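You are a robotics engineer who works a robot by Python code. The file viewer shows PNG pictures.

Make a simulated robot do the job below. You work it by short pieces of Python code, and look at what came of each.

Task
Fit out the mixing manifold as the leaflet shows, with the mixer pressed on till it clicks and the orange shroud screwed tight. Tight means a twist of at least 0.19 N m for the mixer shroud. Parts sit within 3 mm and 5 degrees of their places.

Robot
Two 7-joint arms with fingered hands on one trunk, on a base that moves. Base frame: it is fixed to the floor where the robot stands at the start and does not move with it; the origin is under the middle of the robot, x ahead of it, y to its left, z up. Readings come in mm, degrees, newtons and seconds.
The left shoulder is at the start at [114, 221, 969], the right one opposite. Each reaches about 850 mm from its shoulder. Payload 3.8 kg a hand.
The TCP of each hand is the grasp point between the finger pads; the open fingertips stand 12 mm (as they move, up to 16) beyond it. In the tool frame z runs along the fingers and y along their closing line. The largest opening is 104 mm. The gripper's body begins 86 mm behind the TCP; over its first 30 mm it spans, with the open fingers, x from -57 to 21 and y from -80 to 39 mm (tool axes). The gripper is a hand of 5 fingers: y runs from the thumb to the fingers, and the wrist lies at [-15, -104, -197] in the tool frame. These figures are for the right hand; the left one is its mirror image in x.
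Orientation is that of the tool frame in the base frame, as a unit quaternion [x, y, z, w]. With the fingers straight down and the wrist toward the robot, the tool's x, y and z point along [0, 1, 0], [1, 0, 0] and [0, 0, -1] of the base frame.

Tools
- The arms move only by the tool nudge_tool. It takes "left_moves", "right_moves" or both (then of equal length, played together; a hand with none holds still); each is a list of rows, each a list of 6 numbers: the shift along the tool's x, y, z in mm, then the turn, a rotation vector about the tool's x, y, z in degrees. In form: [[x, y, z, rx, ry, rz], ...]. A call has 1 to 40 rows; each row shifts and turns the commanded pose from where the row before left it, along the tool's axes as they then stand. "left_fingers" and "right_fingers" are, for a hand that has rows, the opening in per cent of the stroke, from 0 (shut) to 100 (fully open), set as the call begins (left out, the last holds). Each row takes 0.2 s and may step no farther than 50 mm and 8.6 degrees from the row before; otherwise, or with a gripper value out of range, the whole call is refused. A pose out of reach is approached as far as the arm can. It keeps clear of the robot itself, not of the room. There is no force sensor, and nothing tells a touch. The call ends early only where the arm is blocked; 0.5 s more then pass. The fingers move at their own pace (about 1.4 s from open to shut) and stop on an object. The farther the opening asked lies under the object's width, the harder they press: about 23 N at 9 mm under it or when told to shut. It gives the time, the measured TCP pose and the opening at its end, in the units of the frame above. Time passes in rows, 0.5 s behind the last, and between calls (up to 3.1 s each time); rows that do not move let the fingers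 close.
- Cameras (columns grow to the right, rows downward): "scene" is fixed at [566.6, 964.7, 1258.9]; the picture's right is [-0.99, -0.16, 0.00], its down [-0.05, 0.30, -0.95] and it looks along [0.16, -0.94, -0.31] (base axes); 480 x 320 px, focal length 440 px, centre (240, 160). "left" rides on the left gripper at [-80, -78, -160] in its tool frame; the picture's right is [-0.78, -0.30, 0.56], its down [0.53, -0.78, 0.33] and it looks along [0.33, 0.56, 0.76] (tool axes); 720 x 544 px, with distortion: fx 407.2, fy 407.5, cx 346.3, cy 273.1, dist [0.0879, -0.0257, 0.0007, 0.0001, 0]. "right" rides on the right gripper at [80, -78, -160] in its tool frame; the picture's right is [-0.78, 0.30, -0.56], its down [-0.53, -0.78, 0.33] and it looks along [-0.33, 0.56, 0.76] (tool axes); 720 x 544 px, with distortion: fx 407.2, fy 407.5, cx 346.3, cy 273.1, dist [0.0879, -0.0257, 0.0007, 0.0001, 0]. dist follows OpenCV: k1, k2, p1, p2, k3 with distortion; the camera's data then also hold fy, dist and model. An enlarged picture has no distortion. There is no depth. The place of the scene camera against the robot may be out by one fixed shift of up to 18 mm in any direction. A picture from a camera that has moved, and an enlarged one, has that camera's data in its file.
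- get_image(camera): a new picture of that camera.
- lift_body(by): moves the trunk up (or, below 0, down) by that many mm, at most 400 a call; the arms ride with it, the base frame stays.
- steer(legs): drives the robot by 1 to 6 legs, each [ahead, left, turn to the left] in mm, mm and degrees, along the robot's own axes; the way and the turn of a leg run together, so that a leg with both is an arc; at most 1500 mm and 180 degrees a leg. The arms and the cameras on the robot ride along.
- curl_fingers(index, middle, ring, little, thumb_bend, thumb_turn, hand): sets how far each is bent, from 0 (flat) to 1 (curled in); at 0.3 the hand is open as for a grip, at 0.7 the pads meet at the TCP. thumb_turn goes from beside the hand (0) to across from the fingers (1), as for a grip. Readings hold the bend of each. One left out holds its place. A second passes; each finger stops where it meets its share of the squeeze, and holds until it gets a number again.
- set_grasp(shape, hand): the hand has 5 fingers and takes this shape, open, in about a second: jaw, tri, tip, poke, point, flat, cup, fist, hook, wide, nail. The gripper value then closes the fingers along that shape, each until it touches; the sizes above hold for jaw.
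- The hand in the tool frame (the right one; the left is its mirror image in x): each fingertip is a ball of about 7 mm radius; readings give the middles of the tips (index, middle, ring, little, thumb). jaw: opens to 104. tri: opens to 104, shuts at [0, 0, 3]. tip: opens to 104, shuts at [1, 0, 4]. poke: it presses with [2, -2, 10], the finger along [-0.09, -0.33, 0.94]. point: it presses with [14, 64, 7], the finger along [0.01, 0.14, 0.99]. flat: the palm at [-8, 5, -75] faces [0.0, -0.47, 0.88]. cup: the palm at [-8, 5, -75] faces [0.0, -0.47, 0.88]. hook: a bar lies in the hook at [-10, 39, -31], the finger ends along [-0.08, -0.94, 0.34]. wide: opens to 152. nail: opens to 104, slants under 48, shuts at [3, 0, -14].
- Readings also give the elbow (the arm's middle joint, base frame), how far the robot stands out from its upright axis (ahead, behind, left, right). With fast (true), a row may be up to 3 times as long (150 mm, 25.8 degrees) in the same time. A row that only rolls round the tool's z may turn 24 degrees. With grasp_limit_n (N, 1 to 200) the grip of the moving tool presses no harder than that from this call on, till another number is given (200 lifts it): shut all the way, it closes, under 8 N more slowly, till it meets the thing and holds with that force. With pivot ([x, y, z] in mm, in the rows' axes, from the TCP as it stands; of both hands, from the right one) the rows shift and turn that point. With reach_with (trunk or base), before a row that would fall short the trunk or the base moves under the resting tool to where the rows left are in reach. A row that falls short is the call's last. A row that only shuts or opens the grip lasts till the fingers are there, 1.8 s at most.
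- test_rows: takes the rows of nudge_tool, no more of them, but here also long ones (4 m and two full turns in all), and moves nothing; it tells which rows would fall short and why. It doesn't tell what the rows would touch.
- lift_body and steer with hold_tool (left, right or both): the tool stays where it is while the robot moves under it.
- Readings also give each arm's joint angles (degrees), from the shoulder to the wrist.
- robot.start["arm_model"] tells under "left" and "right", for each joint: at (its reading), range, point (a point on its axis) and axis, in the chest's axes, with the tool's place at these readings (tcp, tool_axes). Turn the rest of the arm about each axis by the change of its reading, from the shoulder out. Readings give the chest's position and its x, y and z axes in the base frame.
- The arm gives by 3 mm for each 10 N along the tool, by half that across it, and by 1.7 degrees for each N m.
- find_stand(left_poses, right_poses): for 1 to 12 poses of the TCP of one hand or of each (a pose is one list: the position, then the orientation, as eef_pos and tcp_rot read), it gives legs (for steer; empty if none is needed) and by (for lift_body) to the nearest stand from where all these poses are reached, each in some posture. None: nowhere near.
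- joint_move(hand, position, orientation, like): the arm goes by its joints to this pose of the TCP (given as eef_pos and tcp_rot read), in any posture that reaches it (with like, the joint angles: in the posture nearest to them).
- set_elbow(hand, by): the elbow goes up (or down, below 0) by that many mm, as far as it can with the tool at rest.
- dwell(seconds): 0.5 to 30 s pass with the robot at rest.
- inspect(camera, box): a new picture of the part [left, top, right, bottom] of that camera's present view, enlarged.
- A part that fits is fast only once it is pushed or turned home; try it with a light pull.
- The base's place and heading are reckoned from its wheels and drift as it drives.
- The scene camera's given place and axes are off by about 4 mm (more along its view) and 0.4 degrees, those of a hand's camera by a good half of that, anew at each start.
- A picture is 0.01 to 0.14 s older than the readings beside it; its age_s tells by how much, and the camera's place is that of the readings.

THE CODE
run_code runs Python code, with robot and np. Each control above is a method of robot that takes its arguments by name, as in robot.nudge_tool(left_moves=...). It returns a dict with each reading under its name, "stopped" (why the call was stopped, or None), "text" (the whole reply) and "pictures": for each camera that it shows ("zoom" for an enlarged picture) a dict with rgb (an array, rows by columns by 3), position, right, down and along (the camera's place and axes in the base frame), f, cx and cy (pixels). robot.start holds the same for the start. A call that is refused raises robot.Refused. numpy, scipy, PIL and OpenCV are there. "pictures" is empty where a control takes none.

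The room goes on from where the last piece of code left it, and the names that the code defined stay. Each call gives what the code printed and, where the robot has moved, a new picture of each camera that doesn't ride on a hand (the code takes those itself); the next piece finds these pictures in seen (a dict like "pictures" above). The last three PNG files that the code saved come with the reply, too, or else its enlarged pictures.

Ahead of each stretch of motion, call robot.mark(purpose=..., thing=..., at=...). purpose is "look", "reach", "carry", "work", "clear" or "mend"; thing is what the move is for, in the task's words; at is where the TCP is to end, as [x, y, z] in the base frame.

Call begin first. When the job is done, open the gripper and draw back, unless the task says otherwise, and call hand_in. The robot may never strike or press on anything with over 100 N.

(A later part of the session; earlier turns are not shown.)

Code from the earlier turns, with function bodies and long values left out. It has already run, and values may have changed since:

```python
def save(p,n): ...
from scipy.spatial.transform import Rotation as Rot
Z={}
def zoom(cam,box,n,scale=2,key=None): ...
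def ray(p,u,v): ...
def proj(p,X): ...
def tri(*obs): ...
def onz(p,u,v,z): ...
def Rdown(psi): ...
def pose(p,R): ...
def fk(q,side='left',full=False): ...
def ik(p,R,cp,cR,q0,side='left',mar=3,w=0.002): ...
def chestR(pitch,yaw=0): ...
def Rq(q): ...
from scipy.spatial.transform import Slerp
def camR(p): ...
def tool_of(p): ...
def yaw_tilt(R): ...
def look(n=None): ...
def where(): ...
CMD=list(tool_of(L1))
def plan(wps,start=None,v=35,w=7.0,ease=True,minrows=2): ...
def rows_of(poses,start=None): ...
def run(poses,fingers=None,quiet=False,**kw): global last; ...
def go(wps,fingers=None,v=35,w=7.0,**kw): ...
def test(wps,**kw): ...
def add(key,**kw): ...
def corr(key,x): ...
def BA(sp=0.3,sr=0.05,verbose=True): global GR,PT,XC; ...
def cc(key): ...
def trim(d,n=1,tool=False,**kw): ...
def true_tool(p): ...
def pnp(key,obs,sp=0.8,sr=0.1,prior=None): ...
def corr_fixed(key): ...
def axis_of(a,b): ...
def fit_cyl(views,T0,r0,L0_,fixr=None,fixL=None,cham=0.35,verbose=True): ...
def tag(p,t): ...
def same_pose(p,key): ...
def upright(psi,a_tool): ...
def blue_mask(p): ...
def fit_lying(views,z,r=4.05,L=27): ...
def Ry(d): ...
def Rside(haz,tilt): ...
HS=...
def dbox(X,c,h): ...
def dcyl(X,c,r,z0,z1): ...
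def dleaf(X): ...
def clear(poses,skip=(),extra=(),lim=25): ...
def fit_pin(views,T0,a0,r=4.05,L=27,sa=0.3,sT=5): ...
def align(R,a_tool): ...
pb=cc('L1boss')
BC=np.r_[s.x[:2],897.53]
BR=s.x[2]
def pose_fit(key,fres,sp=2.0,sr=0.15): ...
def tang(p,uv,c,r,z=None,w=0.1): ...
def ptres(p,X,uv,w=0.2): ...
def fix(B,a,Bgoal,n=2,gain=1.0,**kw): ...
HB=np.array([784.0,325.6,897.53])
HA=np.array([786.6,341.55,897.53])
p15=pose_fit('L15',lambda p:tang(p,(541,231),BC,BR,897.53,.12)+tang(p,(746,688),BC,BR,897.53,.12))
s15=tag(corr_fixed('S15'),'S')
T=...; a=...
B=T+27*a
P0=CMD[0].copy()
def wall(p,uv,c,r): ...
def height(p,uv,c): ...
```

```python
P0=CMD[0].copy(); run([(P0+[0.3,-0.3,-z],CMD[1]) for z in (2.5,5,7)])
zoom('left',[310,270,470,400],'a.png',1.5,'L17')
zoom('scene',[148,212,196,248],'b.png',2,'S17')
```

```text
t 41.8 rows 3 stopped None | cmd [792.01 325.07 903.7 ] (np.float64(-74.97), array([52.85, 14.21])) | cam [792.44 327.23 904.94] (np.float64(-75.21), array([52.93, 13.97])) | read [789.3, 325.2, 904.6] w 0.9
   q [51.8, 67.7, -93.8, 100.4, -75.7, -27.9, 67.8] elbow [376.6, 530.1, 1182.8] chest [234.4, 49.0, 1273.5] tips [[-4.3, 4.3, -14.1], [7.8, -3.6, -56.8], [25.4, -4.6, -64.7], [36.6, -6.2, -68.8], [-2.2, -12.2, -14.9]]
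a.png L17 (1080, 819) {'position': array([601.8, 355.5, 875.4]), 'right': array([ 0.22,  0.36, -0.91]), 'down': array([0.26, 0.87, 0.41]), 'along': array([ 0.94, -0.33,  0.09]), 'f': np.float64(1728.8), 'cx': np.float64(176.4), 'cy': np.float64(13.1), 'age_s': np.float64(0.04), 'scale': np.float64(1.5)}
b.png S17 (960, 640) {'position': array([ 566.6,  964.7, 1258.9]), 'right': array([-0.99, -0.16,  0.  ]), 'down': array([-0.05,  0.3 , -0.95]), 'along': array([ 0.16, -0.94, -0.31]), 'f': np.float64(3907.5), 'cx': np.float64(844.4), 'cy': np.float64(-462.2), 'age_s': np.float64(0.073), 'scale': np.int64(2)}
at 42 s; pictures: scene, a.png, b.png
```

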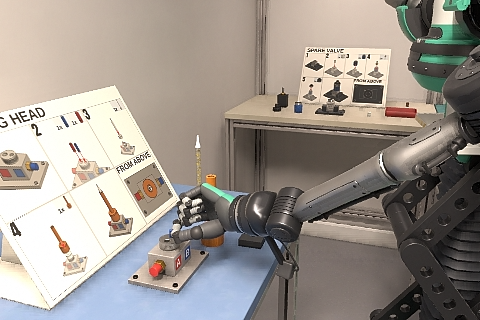

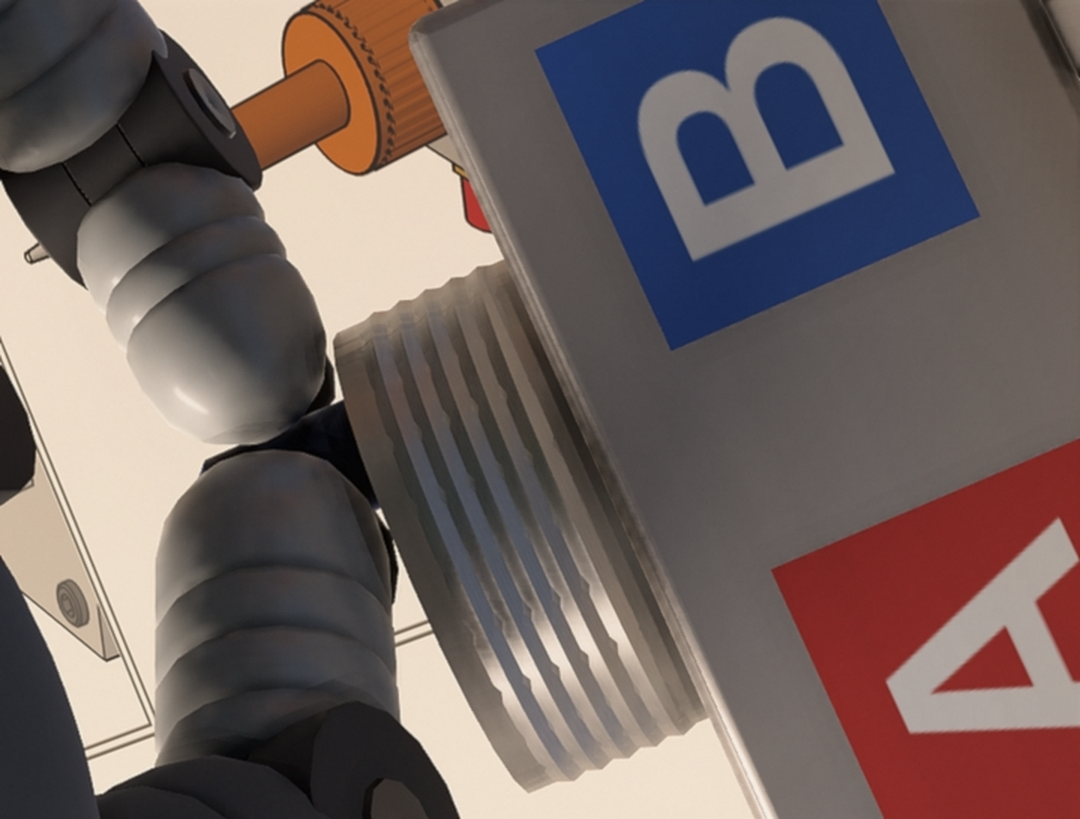

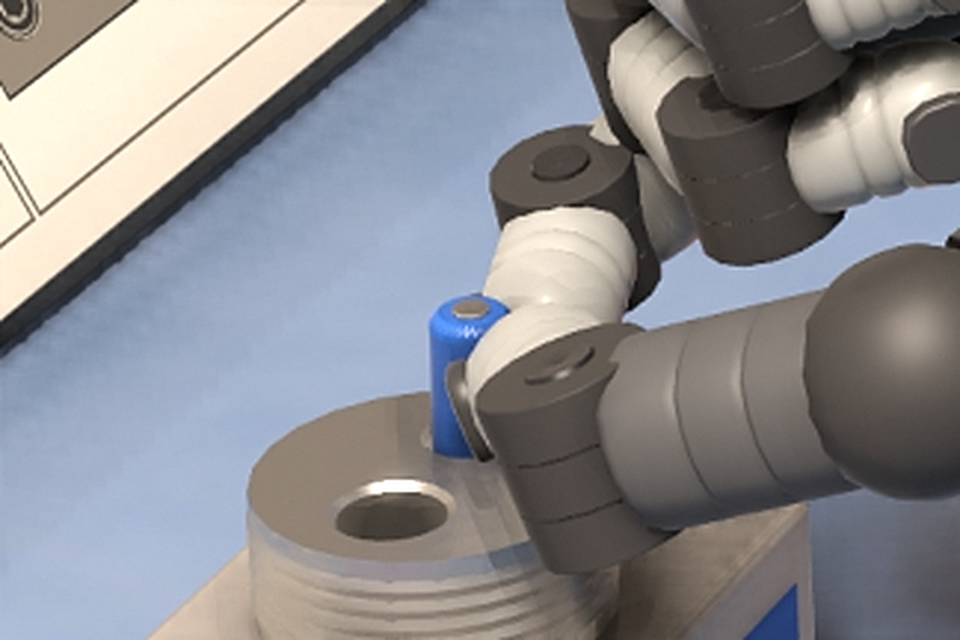

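```python
print(height(tag(corr_fixed('S17'),'S'),(470,309),HB))
P0=CMD[0].copy(); run([(P0+[0,0,z],CMD[1]) for z in (1.8,3.6)])
zoom('left',[310,270,470,400],'a.png',1.5,'L18')
zoom('scene',[148,212,196,248],'b.png',2,'S18')
```

```text
(np.float64(13.03), array([-0.44, -0.15]))
t 42.5 rows 2 stopped None | cmd [792.01 325.07 907.3 ] (np.float64(-74.97), array([52.85, 14.21])) | cam [793.12 327.75 908.46] (np.float64(-75.11), array([52.89, 14.02])) | read [789.4, 325.8, 907.8] w 1.0
   q [52.0, 68.3, -93.6, 101.2, -74.8, -27.5, 67.0] elbow [374.5, 533.6, 1181.7] chest [234.7, 49.2, 1273.5] tips [[-4.3, 4.3, -14.1], [7.8, -3.6, -56.8], [25.4, -4.6, -64.7], [36.6, -6.2, -68.8], [-3.5, -10.2, -15.2]]
a.png L18 (1080, 819) {'position': array([602.4, 355.6, 879. ]), 'right': array([ 0.22,  0.36, -0.91]), 'down': array([0.26, 0.87, 0.41]), 'along': array([ 0.94, -0.33,  0.09]), 'f': np.float64(1728.8), 'cx': np.float64(176.4), 'cy': np.float64(13.1), 'age_s': np.float64(0.037), 'scale': np.float64(1.5)}
b.png S18 (960, 640) {'position': array([ 566.6,  964.7, 1258.9]), 'right': array([-0.99, -0.16,  0.  ]), 'down': array([-0.05,  0.3 , -0.95]), 'along': array([ 0.16, -0.94, -0.31]), 'f': np.float64(3907.5), 'cx': np.float64(844.4), 'cy': np.float64(-462.2), 'age_s': np.float64(0.104), 'scale': np.int64(2)}
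at 43 s; pictures: scene, a.png, b.png
```

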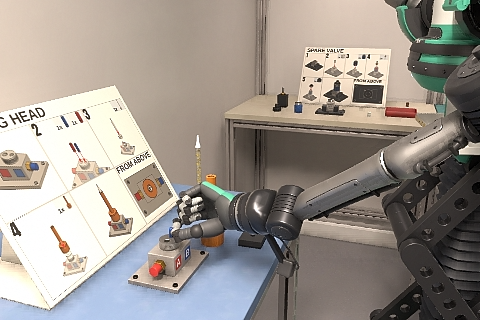

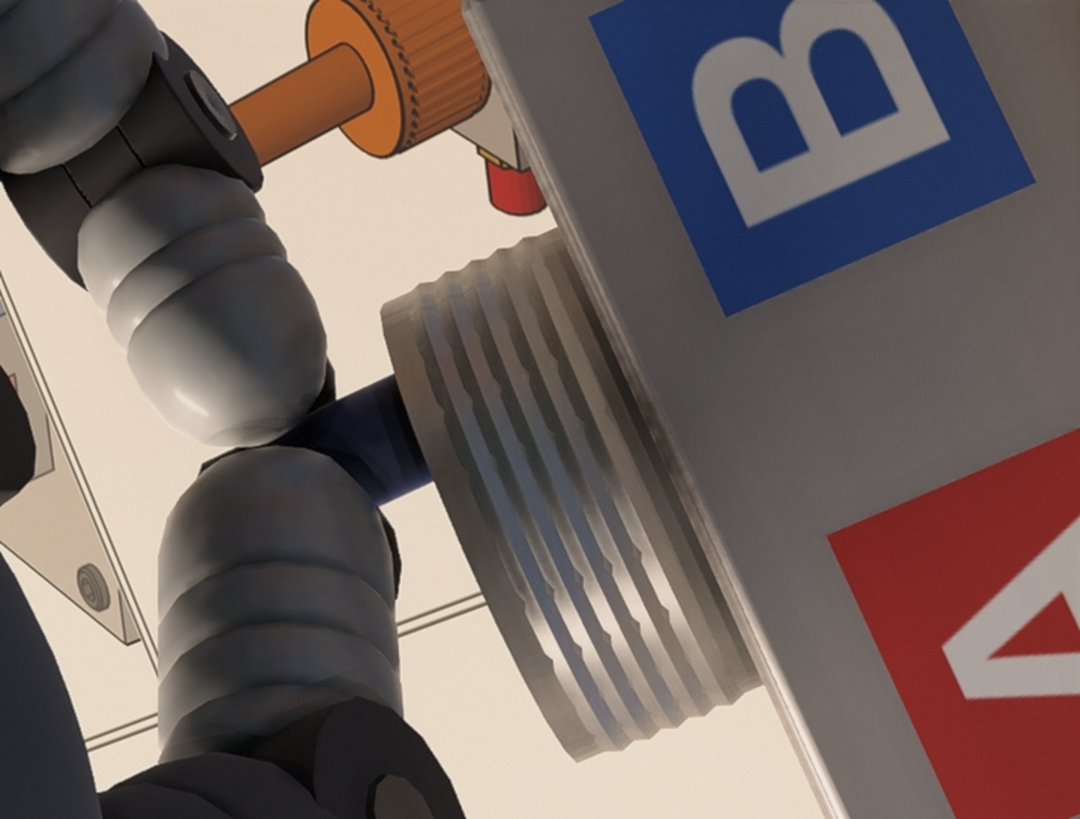

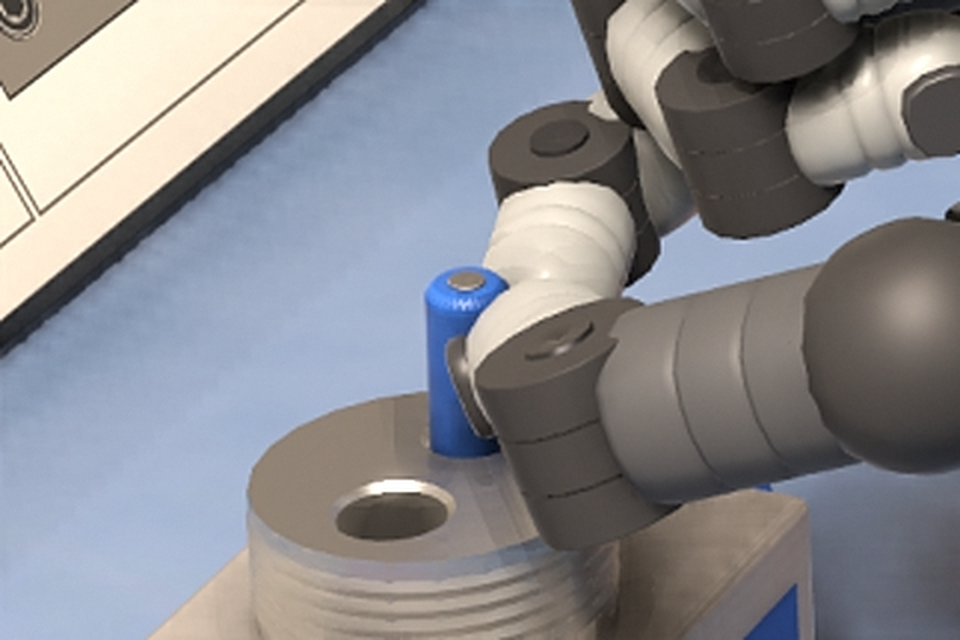

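```python
P0=CMD[0].copy(); run([(P0+[-0.2,0,-z],CMD[1]) for z in (2,4)])
robot.mark(purpose='clear',thing='blue pin',at=[float(x) for x in CMD[0]+[-5,0,30]])
trim([0,0,0],fingers=20)
zoom('scene',[148,212,196,248],'b.png',2,'S19')
Rr=Rdown(17); sl=Slerp([0,1],Rot.from_matrix([CMD[1],Rr]))
W=[(CMD[0]+[-3,0,22],CMD[1]),(np.array([735,320,975.]),sl(0.3).as_matrix()),(np.array([675,255,1005.]),sl(0.7).as_matrix()),(np.array([652,178,1000.]),Rr)]
pl=plan(W,v=35,w=7.8); clear(pl); test(W,v=35,w=7.8)
```

```text
t 43.2 rows 2 stopped None | cmd [791.81 325.07 903.3 ] (np.float64(-74.97), array([52.85, 14.21])) | cam [791.92 326.66 904.9 ] (np.float64(-75.17), array([52.94, 14.  ])) | read [790.7, 325.1, 905.6] w 1.0
   q [51.7, 67.7, -93.6, 100.5, -75.5, -27.8, 67.5] elbow [374.6, 528.7, 1182.1] chest [234.7, 49.3, 1273.5] tips [[-4.3, 4.3, -14.1], [7.8, -3.6, -56.8], [25.4, -4.6, -64.7], [36.6, -6.2, -68.8], [-2.1, -11.0, -14.3]]
t 44.7 rows 1 stopped None | cmd [791.81 325.07 903.3 ] (np.float64(-74.97), array([52.85, 14.21])) | cam [792.14 326.64 904.87] (np.float64(-75.15), array([52.93, 14.02])) | read [790.9, 325.1, 905.6] w 21.3
   q [51.7, 67.7, -93.6, 100.5, -75.4, -27.8, 67.5] elbow [374.6, 528.7, 1182.1] chest [234.8, 49.2, 1273.5] tips [[-0.9, 17.8, -13.4], [7.9, -3.6, -46.7], [26.1, -5.5, -57.4], [37.4, -6.4, -62.2], [-3.0, -19.2, -15.4]]
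b.png S19 (960, 640) {'position': array([ 566.6,  964.7, 1258.9]), 'right': array([-0.99, -0.16,  0.  ]), 'down': array([-0.05,  0.3 , -0.95]), 'along': array([ 0.16, -0.94, -0.31]), 'f': np.float64(3907.5), 'cx': np.float64(844.4), 'cy': np.float64(-462.2), 'age_s': np.float64(0.096), 'scale': np.int64(2)}
rows 17 near: [(17.4, ('boss', 'tIP'), 0), (20.5, ('shr', 'iPP'), 3), (21.0, ('shr', 'iPIP'), 3), (23.3, ('boss', 'iDIP'), 0)]
every row is in reach
left fingertips at the last pose, as now bent (base frame): [[668.0, 182.0, 1014.0], [644.0, 185.0, 1048.0], [638.0, 201.0, 1058.0], [633.0, 212.0, 1064.0], [633.0, 170.0, 1016.0]]
at 45 s; pictures: scene, b.png
```

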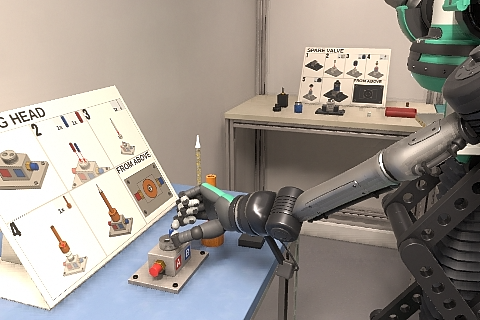

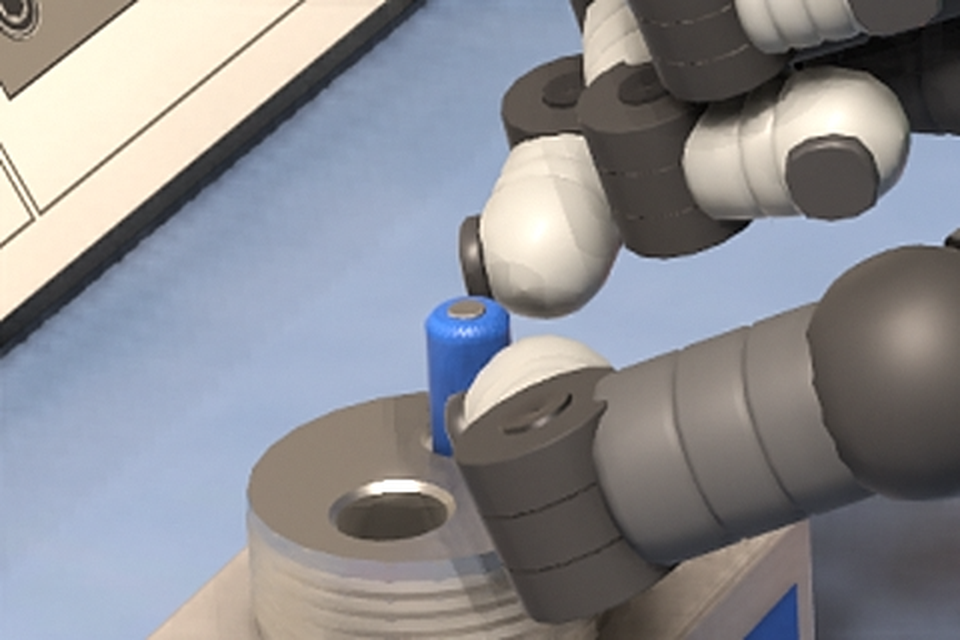

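```python
robot.mark(purpose='reach',thing='red pin',at=[654,173,870])
run(pl)
r=robot.set_grasp(shape='tri',hand='left'); print(r['left_fingertips'],r['left_bend'],r['left_width'])
off=np.array([1.2,1.3,0.])
go([(PT['red']+off+[0,0,60],Rr),(PT['red']+off+[0,0,22],Rr)],fingers=22,v=25,grasp_limit_n=200)
zoom('left',[300,270,480,420],'a.png',1.5,'L20')
zoom('scene',[225,190,291,240],'b.png',2,'S20')
Z['L20w']=look('c.png');Z['L20w']['scale']=1
```

```text
t 48.6 rows 17 stopped None | cmd [ 652.  178. 1000.] (np.float64(17.0), array([-0., -0.])) | cam [649.63 179.05 999.04] (np.float64(17.08), array([0.01, 0.14])) | read [651.4, 178.9, 1000.5] w 21.4
   q [61.2, 50.3, -74.9, 133.2, 32.4, -98.7, 90.8] elbow [456.4, 480.5, 1172.4] chest [234.9, 49.2, 1273.0] tips [[-0.9, 17.8, -13.4], [7.9, -3.6, -46.7], [24.8, -7.4, -55.0], [35.8, -9.4, -62.0], [-3.0, -19.2, -15.4]]
[[-6.8, 57.3, 2.8], [10.6, 54.4, 3.7], [24.8, -7.4, -55.0], [35.8, -9.4, -62.0], [-1.0, -58.2, 2.2]] [0.32, 0.33, 0.95, 0.96, 0.32, 0.97] 98.5
t 51.4 rows 7 stopped None | cmd [655.15 174.   892.42] (np.float64(17.0), array([0., 0.])) | cam [653.51 171.37 891.51] (np.float64(17.03), array([0.01, 0.12])) | read [653.0, 173.7, 893.4] w 22.8
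   q [52.6, 47.2, -84.0, 123.1, 18.0, -87.8, 94.9] elbow [446.9, 465.8, 1134.9] chest [234.8, 49.2, 1273.5] tips [[-8.6, 17.4, 3.9], [9.4, 16.0, 2.6], [25.7, -6.5, -55.7], [36.0, -8.0, -63.4], [0.4, -16.0, 1.8]]
a.png L20 (1080, 819) {'position': array([ 604.4,   71.8, 1051.8]), 'right': array([-0.06, -0.83, -0.56]), 'down': array([-0.9 ,  0.29, -0.33]), 'along': array([ 0.43,  0.48, -0.76]), 'f': np.float64(1502.8), 'cx': np.float64(200.6), 'cy': np.float64(11.4), 'age_s': np.float64(0.041), 'scale': np.float64(1.5)}
b.png S20 (960, 640) {'position': array([ 566.6,  964.7, 1258.9]), 'right': array([-0.99, -0.16,  0.  ]), 'down': array([-0.05,  0.3 , -0.95]), 'along': array([ 0.16, -0.94, -0.31]), 'f': np.float64(2813.4), 'cx': np.float64(124.8), 'cy': np.float64(-192.0), 'age_s': np.float64(0.107), 'scale': np.int64(2)}
at 51 s; pictures: scene, a.png, b.png, c.png
```

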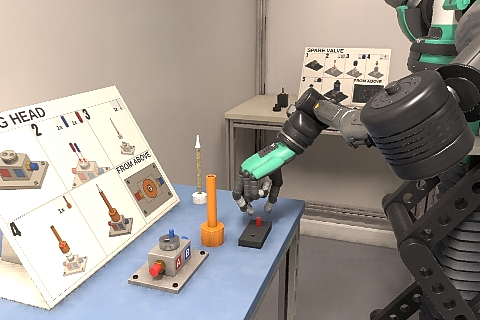

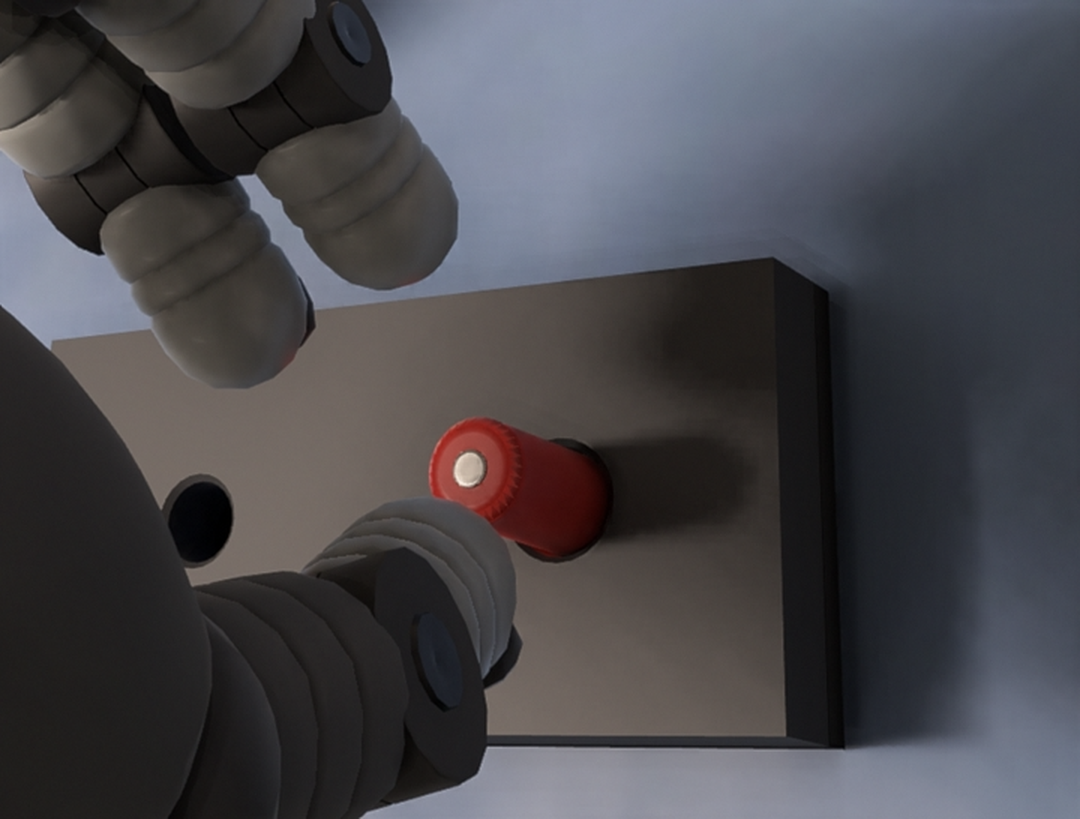

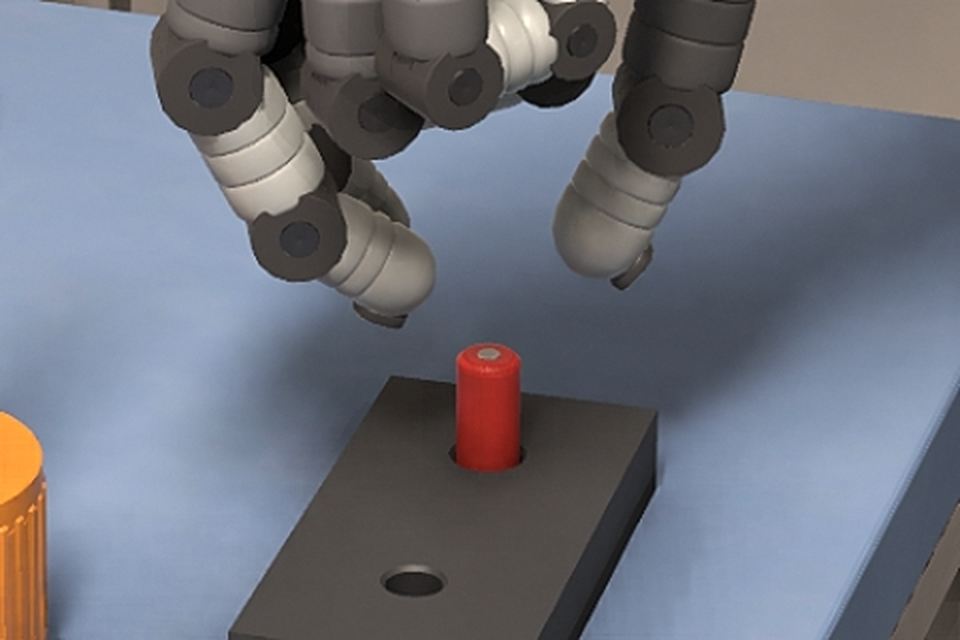

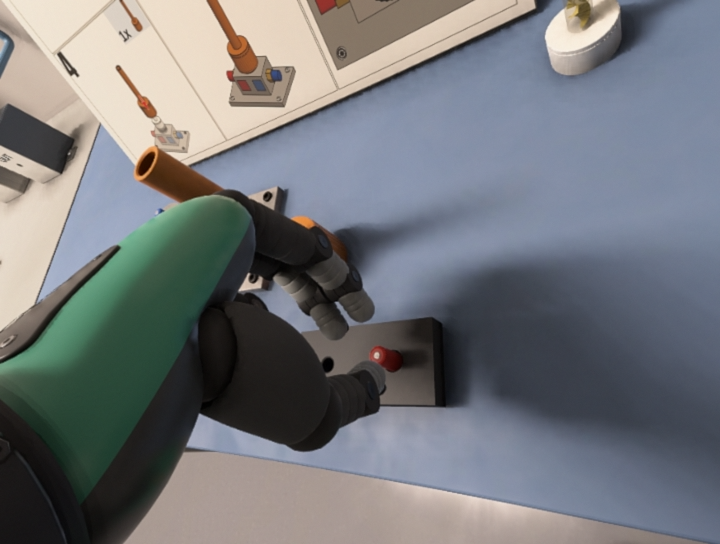

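```python
p20=tag(pnp('L20',{'red':(470,469),'rkBR':(773,258),'rkFR':(786,736),'rkBL':(52,341),'rkhole':(198,520)},sp=1.5),'L'); s20=tag(corr_fixed('S20'),'S')
Pn,Rn=true_tool(p20); print(Pn,yaw_tilt(Rn),'red in tool',Rn.T@(PT['red']-Pn), proj(s20,PT['red']))
for n,a_,b_ in (('mid',(229,310),(394,272)),('thb',(417,597),(602,232))):
    X,e=tri((p20,*a_),(s20,*b_)); print(n,Rn.T@(X-Pn),e)
o,d=ray(p20,381,213); o=Rn.T@(o-Pn); d=Rn.T@d; print('idx',o+d*(3.5-o[2])/d[2])
```

```text
pnp L20 [-0.66  0.01  1.41 -0.05  0.03 -0.05] res [-1.3  0.3  2.4 -0.5 -0.3 -0.2  0.8 -0.3  0.1  0.2]
[652.85 171.39 892.93] (np.float64(16.98), array([-0.02,  0.08])) red in tool [ 0.9   1.43 22.51] [488.93 353.76]
mid [ 9.35 18.14  3.67] [0.3 0.3]
thb [  0.74 -15.32   2.82] [0.83 0.83]
idx [-8.38 18.3   3.5 ]
at 51 s; pictures: none, as the robot has not moved
```

```python
P0=CMD[0].copy(); d=CMD[1]@np.array([0.4,-2.1,23.5])
run([(P0+d*f,CMD[1]) for f in (0.35,0.75,1.0)])
zoom('left',[300,270,480,420],'a.png',1.5,'L21')
zoom('scene',[225,190,291,240],'b.png',2,'S21')
```

```text
t 52.5 rows 3 stopped None | cmd [653.02 173.77 868.92] (np.float64(17.0), array([0., 0.])) | cam [651.86 172.73 869.12] (np.float64(17.03), array([0.2 , 0.14])) | read [652.0, 173.7, 871.4] w 21.7
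   q [50.5, 46.5, -85.2, 120.5, 15.2, -85.5, 95.9] elbow [441.3, 461.7, 1125.0] chest [234.8, 49.1, 1273.5] tips [[-8.9, 19.0, 3.3], [8.9, 18.9, 3.7], [24.7, -7.4, -54.5], [36.1, -7.8, -61.9], [0.2, -18.8, 2.7]]
a.png L21 (1080, 819) {'position': array([ 602.2,   73.1, 1029.2]), 'right': array([-0.06, -0.83, -0.56]), 'down': array([-0.9 ,  0.29, -0.34]), 'along': array([ 0.44,  0.48, -0.76]), 'f': np.float64(1502.8), 'cx': np.float64(200.6), 'cy': np.float64(11.4), 'age_s': np.float64(0.021), 'scale': np.float64(1.5)}
b.png S21 (960, 640) {'position': array([ 566.6,  964.7, 1258.9]), 'right': array([-0.99, -0.16,  0.  ]), 'down': array([-0.05,  0.3 , -0.95]), 'along': array([ 0.16, -0.94, -0.31]), 'f': np.float64(2813.4), 'cx': np.float64(124.8), 'cy': np.float64(-192.0), 'age_s': np.float64(0.087), 'scale': np.int64(2)}
at 52 s; pictures: scene, a.png, b.png
```

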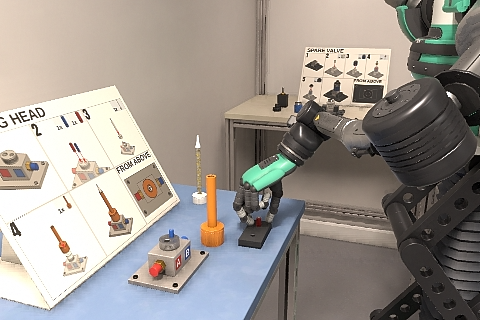

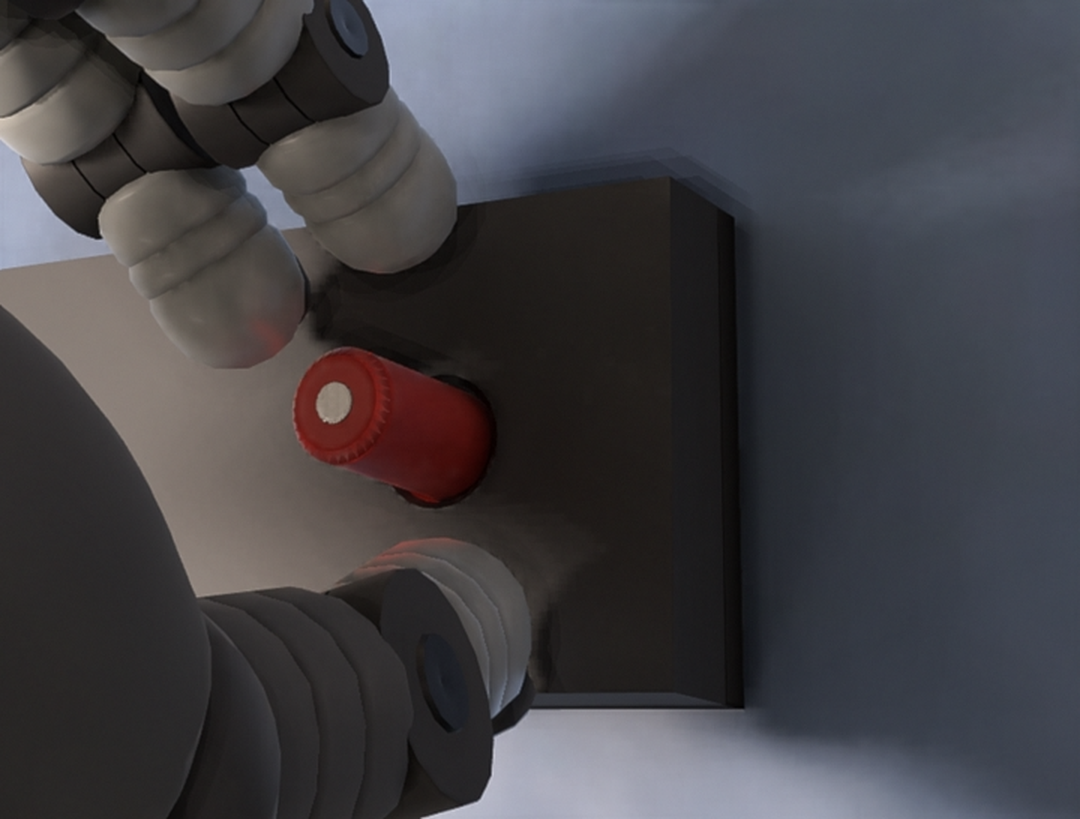

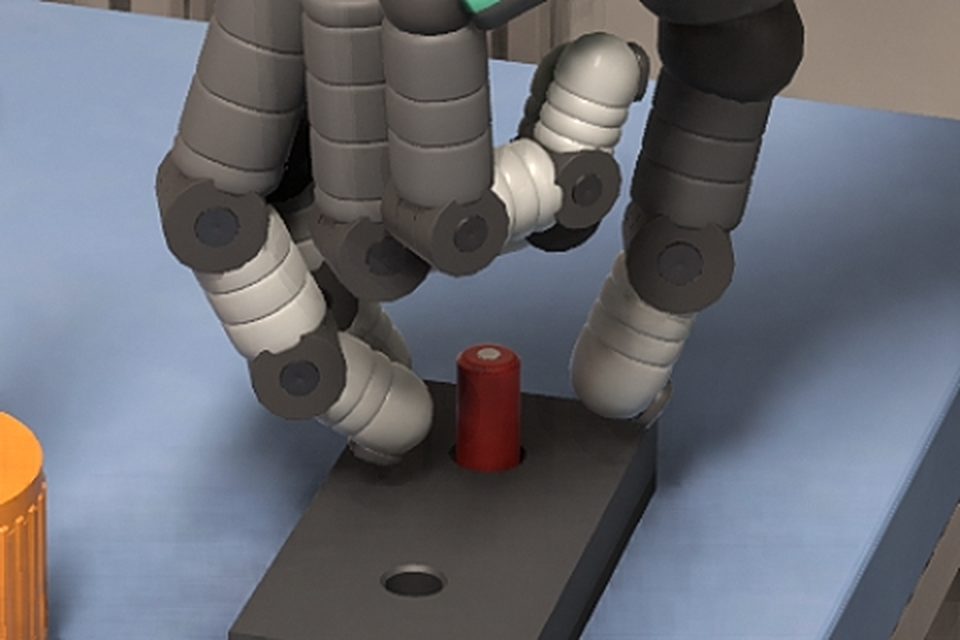

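```python
p21=tag(pnp('L21',{'red':(334,402),'rkBR':(670,177),'rkFR':(671,692)},sp=1.5),'L')
Pn,Rn=true_tool(p21); e=Rn.T@(PT['red']-Pn); print(Pn,'red in tool',e)
if abs(e[0]-0.2)<1.0 and abs(e[1]-2.9)<1.3 and abs(e[2]+1)<1.0:
    trim([0,0,0],fingers=0,grasp_limit_n=4)
    zoom('left',[300,270,480,420],'a.png',1.5,'L22')
    zoom('scene',[225,190,291,240],'b.png',2,'S22')
```

```text
pnp L21 [-0.76 -1.54  1.41 -0.01  0.01 -0.01] res [-0.8  0.3  1.9 -0.2  0.2 -0.6]
[651.09 171.19 870.53] red in tool [0.61 3.17 0.12]
at 52 s; pictures: none, as the robot has not moved
```

```python
P0=CMD[0]+CMD[1]@np.array([0.3,0.2,1.1])
run([(P0,CMD[1]),(P0,CMD[1])],fingers=0,grasp_limit_n=4)
zoom('left',[300,270,480,420],'a.png',1.5,'L22')
zoom('scene',[225,190,291,240],'b.png',2,'S22')
```

```text
t 53.3 rows 2 stopped None | cmd [653.13 174.11 867.82] (np.float64(17.0), array([0., 0.])) | cam [651.67 172.68 867.9 ] (np.float64(16.98), array([0.14, 0.11])) | read [651.8, 173.6, 869.2] w 1.9
   q [50.3, 46.4, -85.3, 120.3, 15.1, -85.3, 95.9] elbow [439.6, 464.6, 1125.6] chest [234.8, 49.2, 1273.5] tips [[-9.0, 6.8, 4.0], [8.5, 9.8, 4.7], [24.7, -7.4, -54.5], [36.1, -7.8, -61.9], [0.2, -10.8, 2.7]]
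a.png L22 (1080, 819) {'position': array([ 602.1,   73.2, 1028.1]), 'right': array([-0.06, -0.83, -0.56]), 'down': array([-0.9 ,  0.29, -0.33]), 'along': array([ 0.44,  0.48, -0.76]), 'f': np.float64(1502.8), 'cx': np.float64(200.6), 'cy': np.float64(11.4), 'age_s': np.float64(0.051), 'scale': np.float64(1.5)}
b.png S22 (960, 640) {'position': array([ 566.6,  964.7, 1258.9]), 'right': array([-0.99, -0.16,  0.  ]), 'down': array([-0.05,  0.3 , -0.95]), 'along': array([ 0.16, -0.94, -0.31]), 'f': np.float64(2813.4), 'cx': np.float64(124.8), 'cy': np.float64(-192.0), 'age_s': np.float64(0.084), 'scale': np.int64(2)}
at 53 s; pictures: scene, a.png, b.png
```

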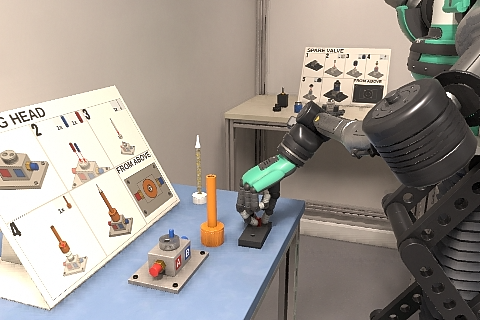

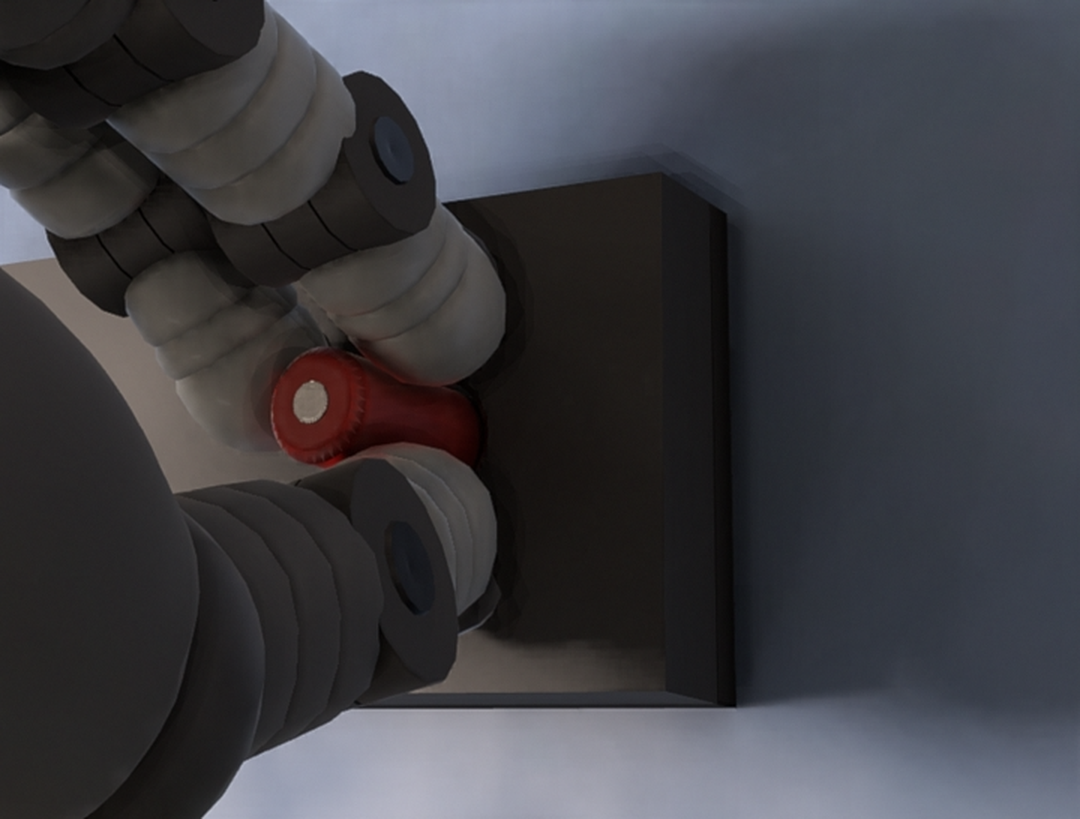

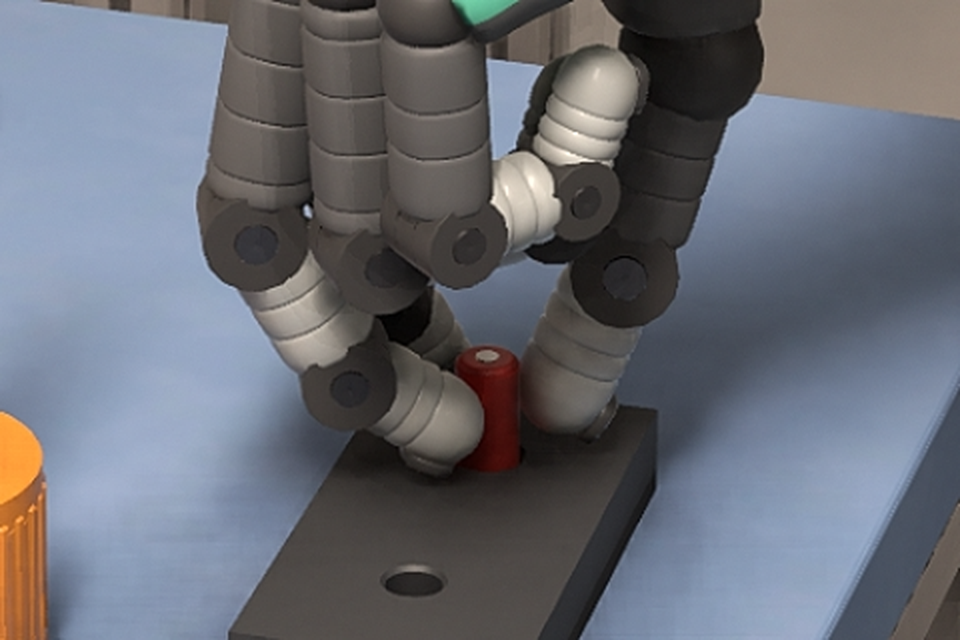

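```python
robot.mark(purpose='carry',thing='red pin',at=[786,341,909])
P0=CMD[0].copy(); run([(P0+[0,0,z],CMD[1]) for z in (0,0,0,2,5)])
zoom('left',[300,270,480,420],'a.png',1.5,'L23')
zoom('scene',[225,190,291,240],'b.png',2,'S23')
```

```text
t 54.6 rows 5 stopped None | cmd [653.13 174.11 872.82] (np.float64(17.0), array([0., 0.])) | cam [651.62 174.03 873.42] (np.float64(17.02), array([0.  , 0.18])) | read [652.4, 174.9, 873.7] w 0.8
   q [50.6, 46.7, -84.9, 120.9, 15.6, -85.7, 95.6] elbow [438.3, 463.3, 1127.2] chest [234.8, 49.1, 1273.5] tips [[-8.9, 4.3, 4.5], [7.7, 9.2, 3.9], [25.3, -7.0, -62.1], [36.4, -6.8, -66.3], [0.2, -9.2, 3.0]]
a.png L23 (1080, 819) {'position': array([ 602.5,   74.3, 1033.6]), 'right': array([-0.06, -0.83, -0.56]), 'down': array([-0.9 ,  0.29, -0.33]), 'along': array([ 0.43,  0.48, -0.76]), 'f': np.float64(1502.8), 'cx': np.float64(200.6), 'cy': np.float64(11.4), 'age_s': np.float64(0.03), 'scale': np.float64(1.5)}
b.png S23 (960, 640) {'position': array([ 566.6,  964.7, 1258.9]), 'right': array([-0.99, -0.16,  0.  ]), 'down': array([-0.05,  0.3 , -0.95]), 'along': array([ 0.16, -0.94, -0.31]), 'f': np.float64(2813.4), 'cx': np.float64(124.8), 'cy': np.float64(-192.0), 'age_s': np.float64(0.097), 'scale': np.int64(2)}
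at 55 s; pictures: scene, a.png, b.png
```

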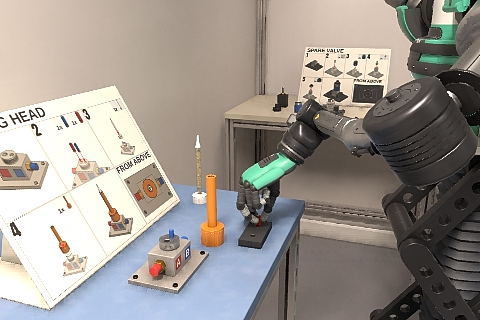

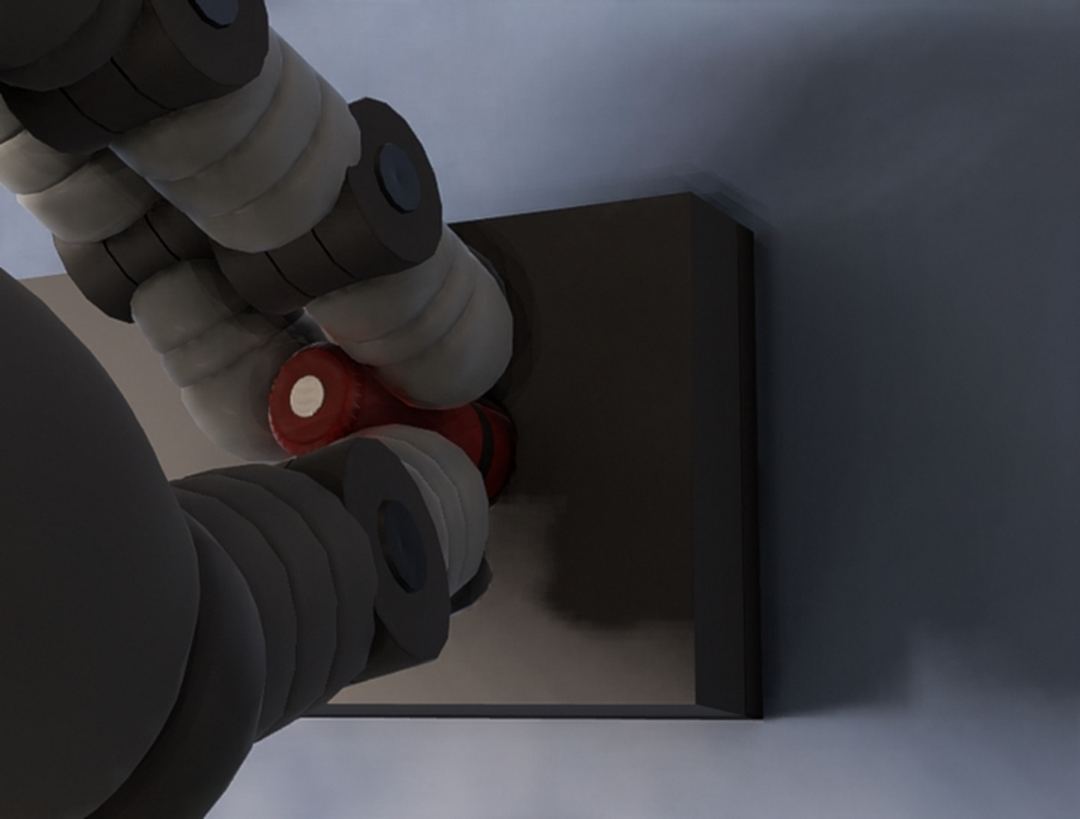

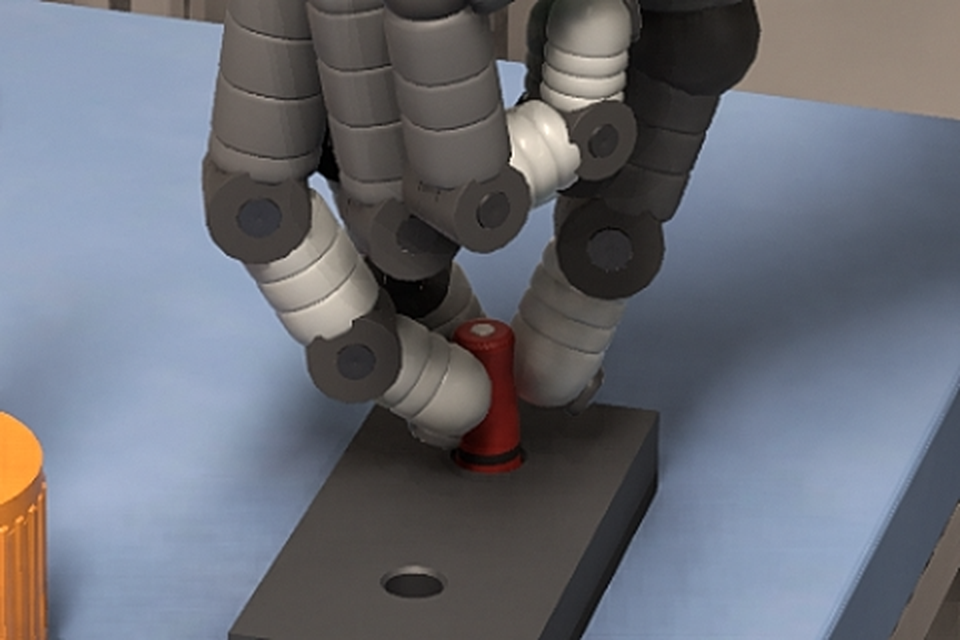

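```python
P0=CMD[0].copy(); run([(P0+[0,0,z],CMD[1]) for z in (1,2,3)])
zoom('left',[300,270,480,420],'a.png',1.5,'L24')
zoom('scene',[225,190,291,240],'b.png',2,'S24')
```

```text
t 55.4 rows 3 stopped None | cmd [653.13 174.11 875.82] (np.float64(17.0), array([0., 0.])) | cam [650.91 173.48 874.53] (np.float64(17.0), array([0.02, 0.06])) | read [651.6, 174.6, 874.9] w 0.8
   q [50.7, 46.8, -84.7, 121.3, 15.7, -86.1, 95.5] elbow [442.3, 463.0, 1126.5] chest [234.8, 49.1, 1273.5] tips [[-8.9, 4.3, 4.5], [7.7, 9.2, 3.9], [25.1, -6.2, -62.8], [36.4, -6.8, -66.3], [0.2, -9.2, 3.0]]
a.png L24 (1080, 819) {'position': array([ 601.7,   74.1, 1034.9]), 'right': array([-0.06, -0.83, -0.56]), 'down': array([-0.9 ,  0.29, -0.33]), 'along': array([ 0.43,  0.48, -0.76]), 'f': np.float64(1502.8), 'cx': np.float64(200.6), 'cy': np.float64(11.4), 'age_s': np.float64(0.028), 'scale': np.float64(1.5)}
b.png S24 (960, 640) {'position': array([ 566.6,  964.7, 1258.9]), 'right': array([-0.99, -0.16,  0.  ]), 'down': array([-0.05,  0.3 , -0.95]), 'along': array([ 0.16, -0.94, -0.31]), 'f': np.float64(2813.4), 'cx': np.float64(124.8), 'cy': np.float64(-192.0), 'age_s': np.float64(0.094), 'scale': np.int64(2)}
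at 55 s; pictures: scene, a.png, b.png
```

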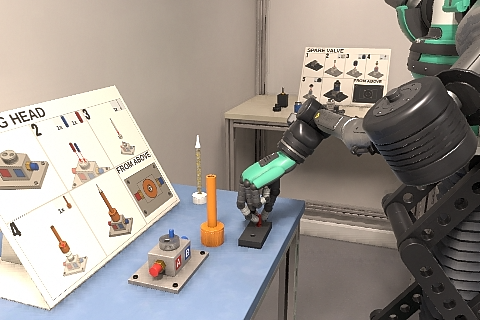

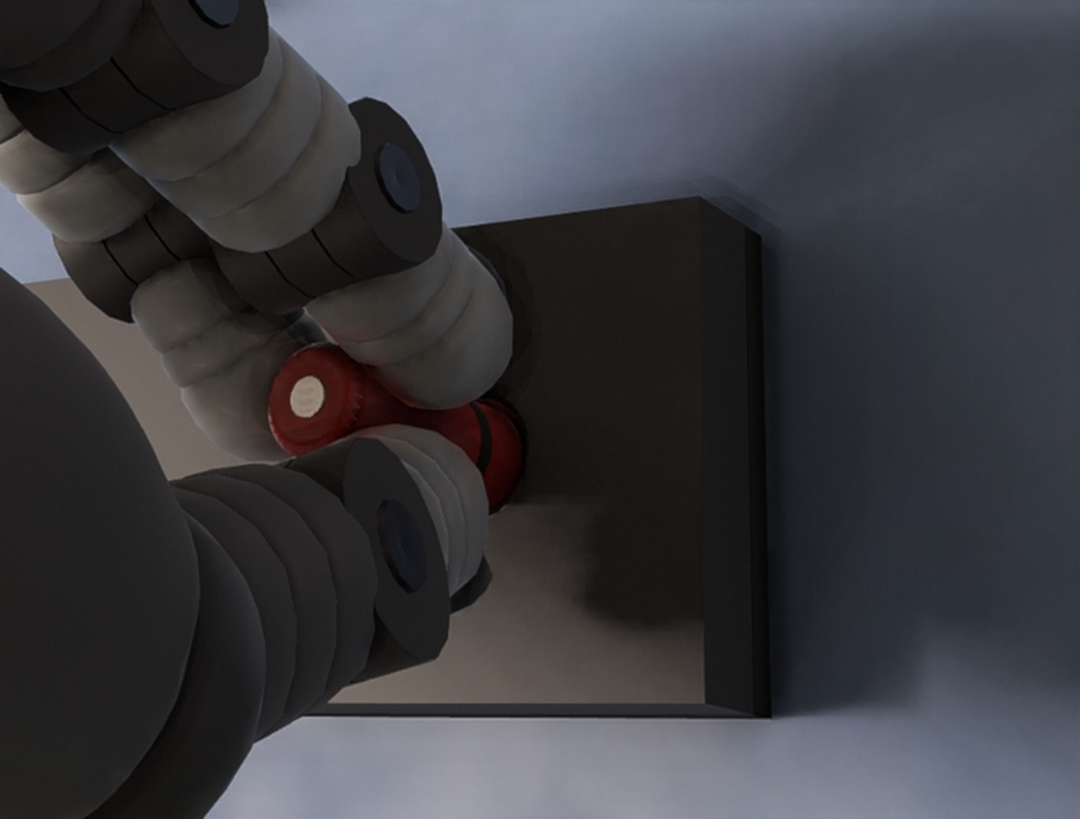

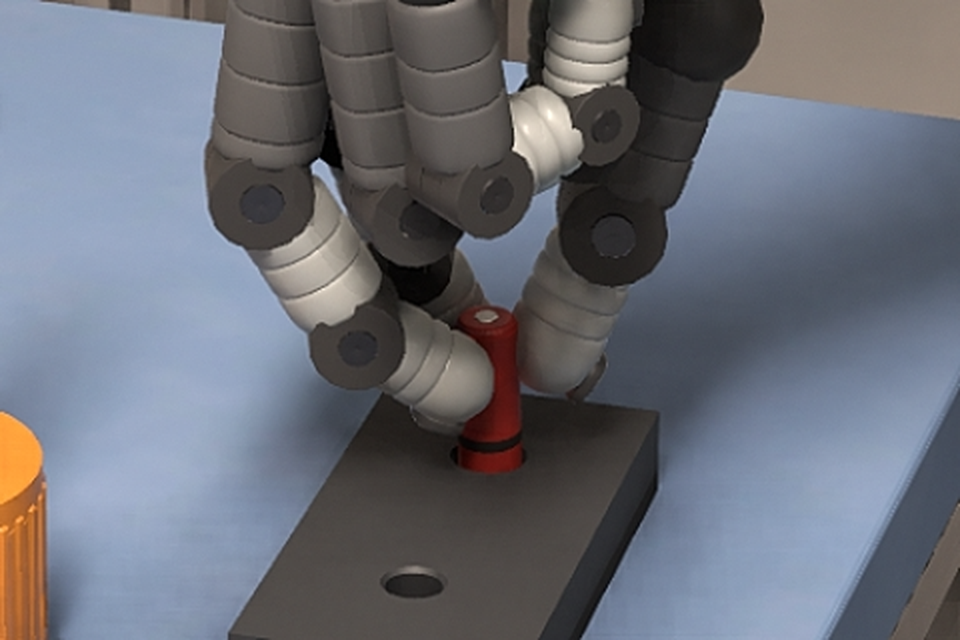

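```python
p24=tag(pnp('L24',{'rkBR':(699,197),'rkFR':(705,702)},sp=1.5),'L'); s24=tag(corr_fixed('S24'),'S'); Pn,Rn=true_tool(p24)
T,a=fit_pin([(p24,dict(top=(307,397),sil=[(470,401)])),(s24,dict(top=(486,316),sil=[(518,325),(522,425),(523,455),(459,455),(455,320)]))],PT['red']+[0,0,6],np.array([0,0,-1.]),r=5.05,sa=0.03)
a_t=Rn.T@a; b_t=Rn.T@(T+27*a-Pn); print('axis',a_t,'top',Rn.T@(T-Pn),'bot',b_t,'off',CMD[0]-Pn)
Ri=align(Rdown(17),a_t); off=np.array([1.5,1.5,0.]); Pi=HA+[0,0,7]-Ri@b_t+off
HS[5]=((9,47,-36),9)
W=[(CMD[0]+[0,0,14],CMD[1]),(np.array([645,215,915.]),Rdown(20)),(np.array([665,290,935.]),Rdown(20)),(Pi+[-40,0,12],Ri),(Pi+[-3,0,6],Ri),(Pi,Ri)]
pl=[(CMD[0]+[0,0,5],CMD[1])]; pl+=plan(W,start=pl[0],v=28); clear(pl,skip=('red',),extra=[(b_t,5)])
run(pl)
zoom('left',[320,295,450,395],'a.png',1.5,'L25')
zoom('scene',[148,212,196,248],'b.png',2,'S25')
```

```text
pnp L24 [ 0.91 -1.78  0.47 -0.    0.01 -0.03] res [ 1.1 -0.5 -1.   0.4]
res [ 0.5  1.3  0.3 -0.4 -1.7 -0.2  0.1  0.1 -0.6 -1.7]
axis [-0.04 -0.05  1.  ] top [ 1.25  3.17 -2.87] bot [ 0.2   1.75 24.07] off [1.3  2.4  0.82]
rows 13 near: [(-1.2, ('rack', 'x0'), 0), (1.9, ('boss', 'x0'), 12), (12.2, ('table', 'x0'), 0), (16.5, ('block', 'x0'), 12), (23.5, ('fit', 'x0'), 12), (23.6, ('shr', 'iPIP'), 3)]
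t 58.5 rows 13 stopped None | cmd [785.55 341.09 928.45] (np.float64(16.94), array([2.22, 3.02])) | cam [783.62 342.63 928.44] (np.float64(17.02), array([2.3 , 2.91])) | read [785.1, 345.4, 928.8] w 0.7
   q [59.7, 61.2, -76.1, 104.0, 32.4, -63.9, 71.4] elbow [418.5, 512.6, 1190.3] chest [234.7, 49.3, 1273.1] tips [[-8.9, 4.3, 4.5], [7.7, 9.2, 3.9], [25.1, -6.2, -62.8], [36.4, -6.8, -66.3], [0.2, -9.2, 3.0]]
a.png L25 (1080, 819) {'position': array([ 728.3,  235.4, 1081.6]), 'right': array([-0.03, -0.8 , -0.6 ]), 'down': array([-0.89,  0.3 , -0.35]), 'along': array([ 0.46,  0.52, -0.72]), 'f': np.float64(2246.2), 'cx': np.float64(148.0), 'cy': np.float64(-120.1), 'age_s': np.float64(0.034), 'scale': np.float64(1.5)}
b.png S25 (960, 640) {'position': array([ 566.6,  964.7, 1258.9]), 'right': array([-0.99, -0.16,  0.  ]), 'down': array([-0.05,  0.3 , -0.95]), 'along': array([ 0.16, -0.94, -0.31]), 'f': np.float64(3907.5), 'cx': np.float64(844.4), 'cy': np.float64(-462.2), 'age_s': np.float64(0.067), 'scale': np.int64(2)}
at 58 s; pictures: scene, a.png, b.png
```

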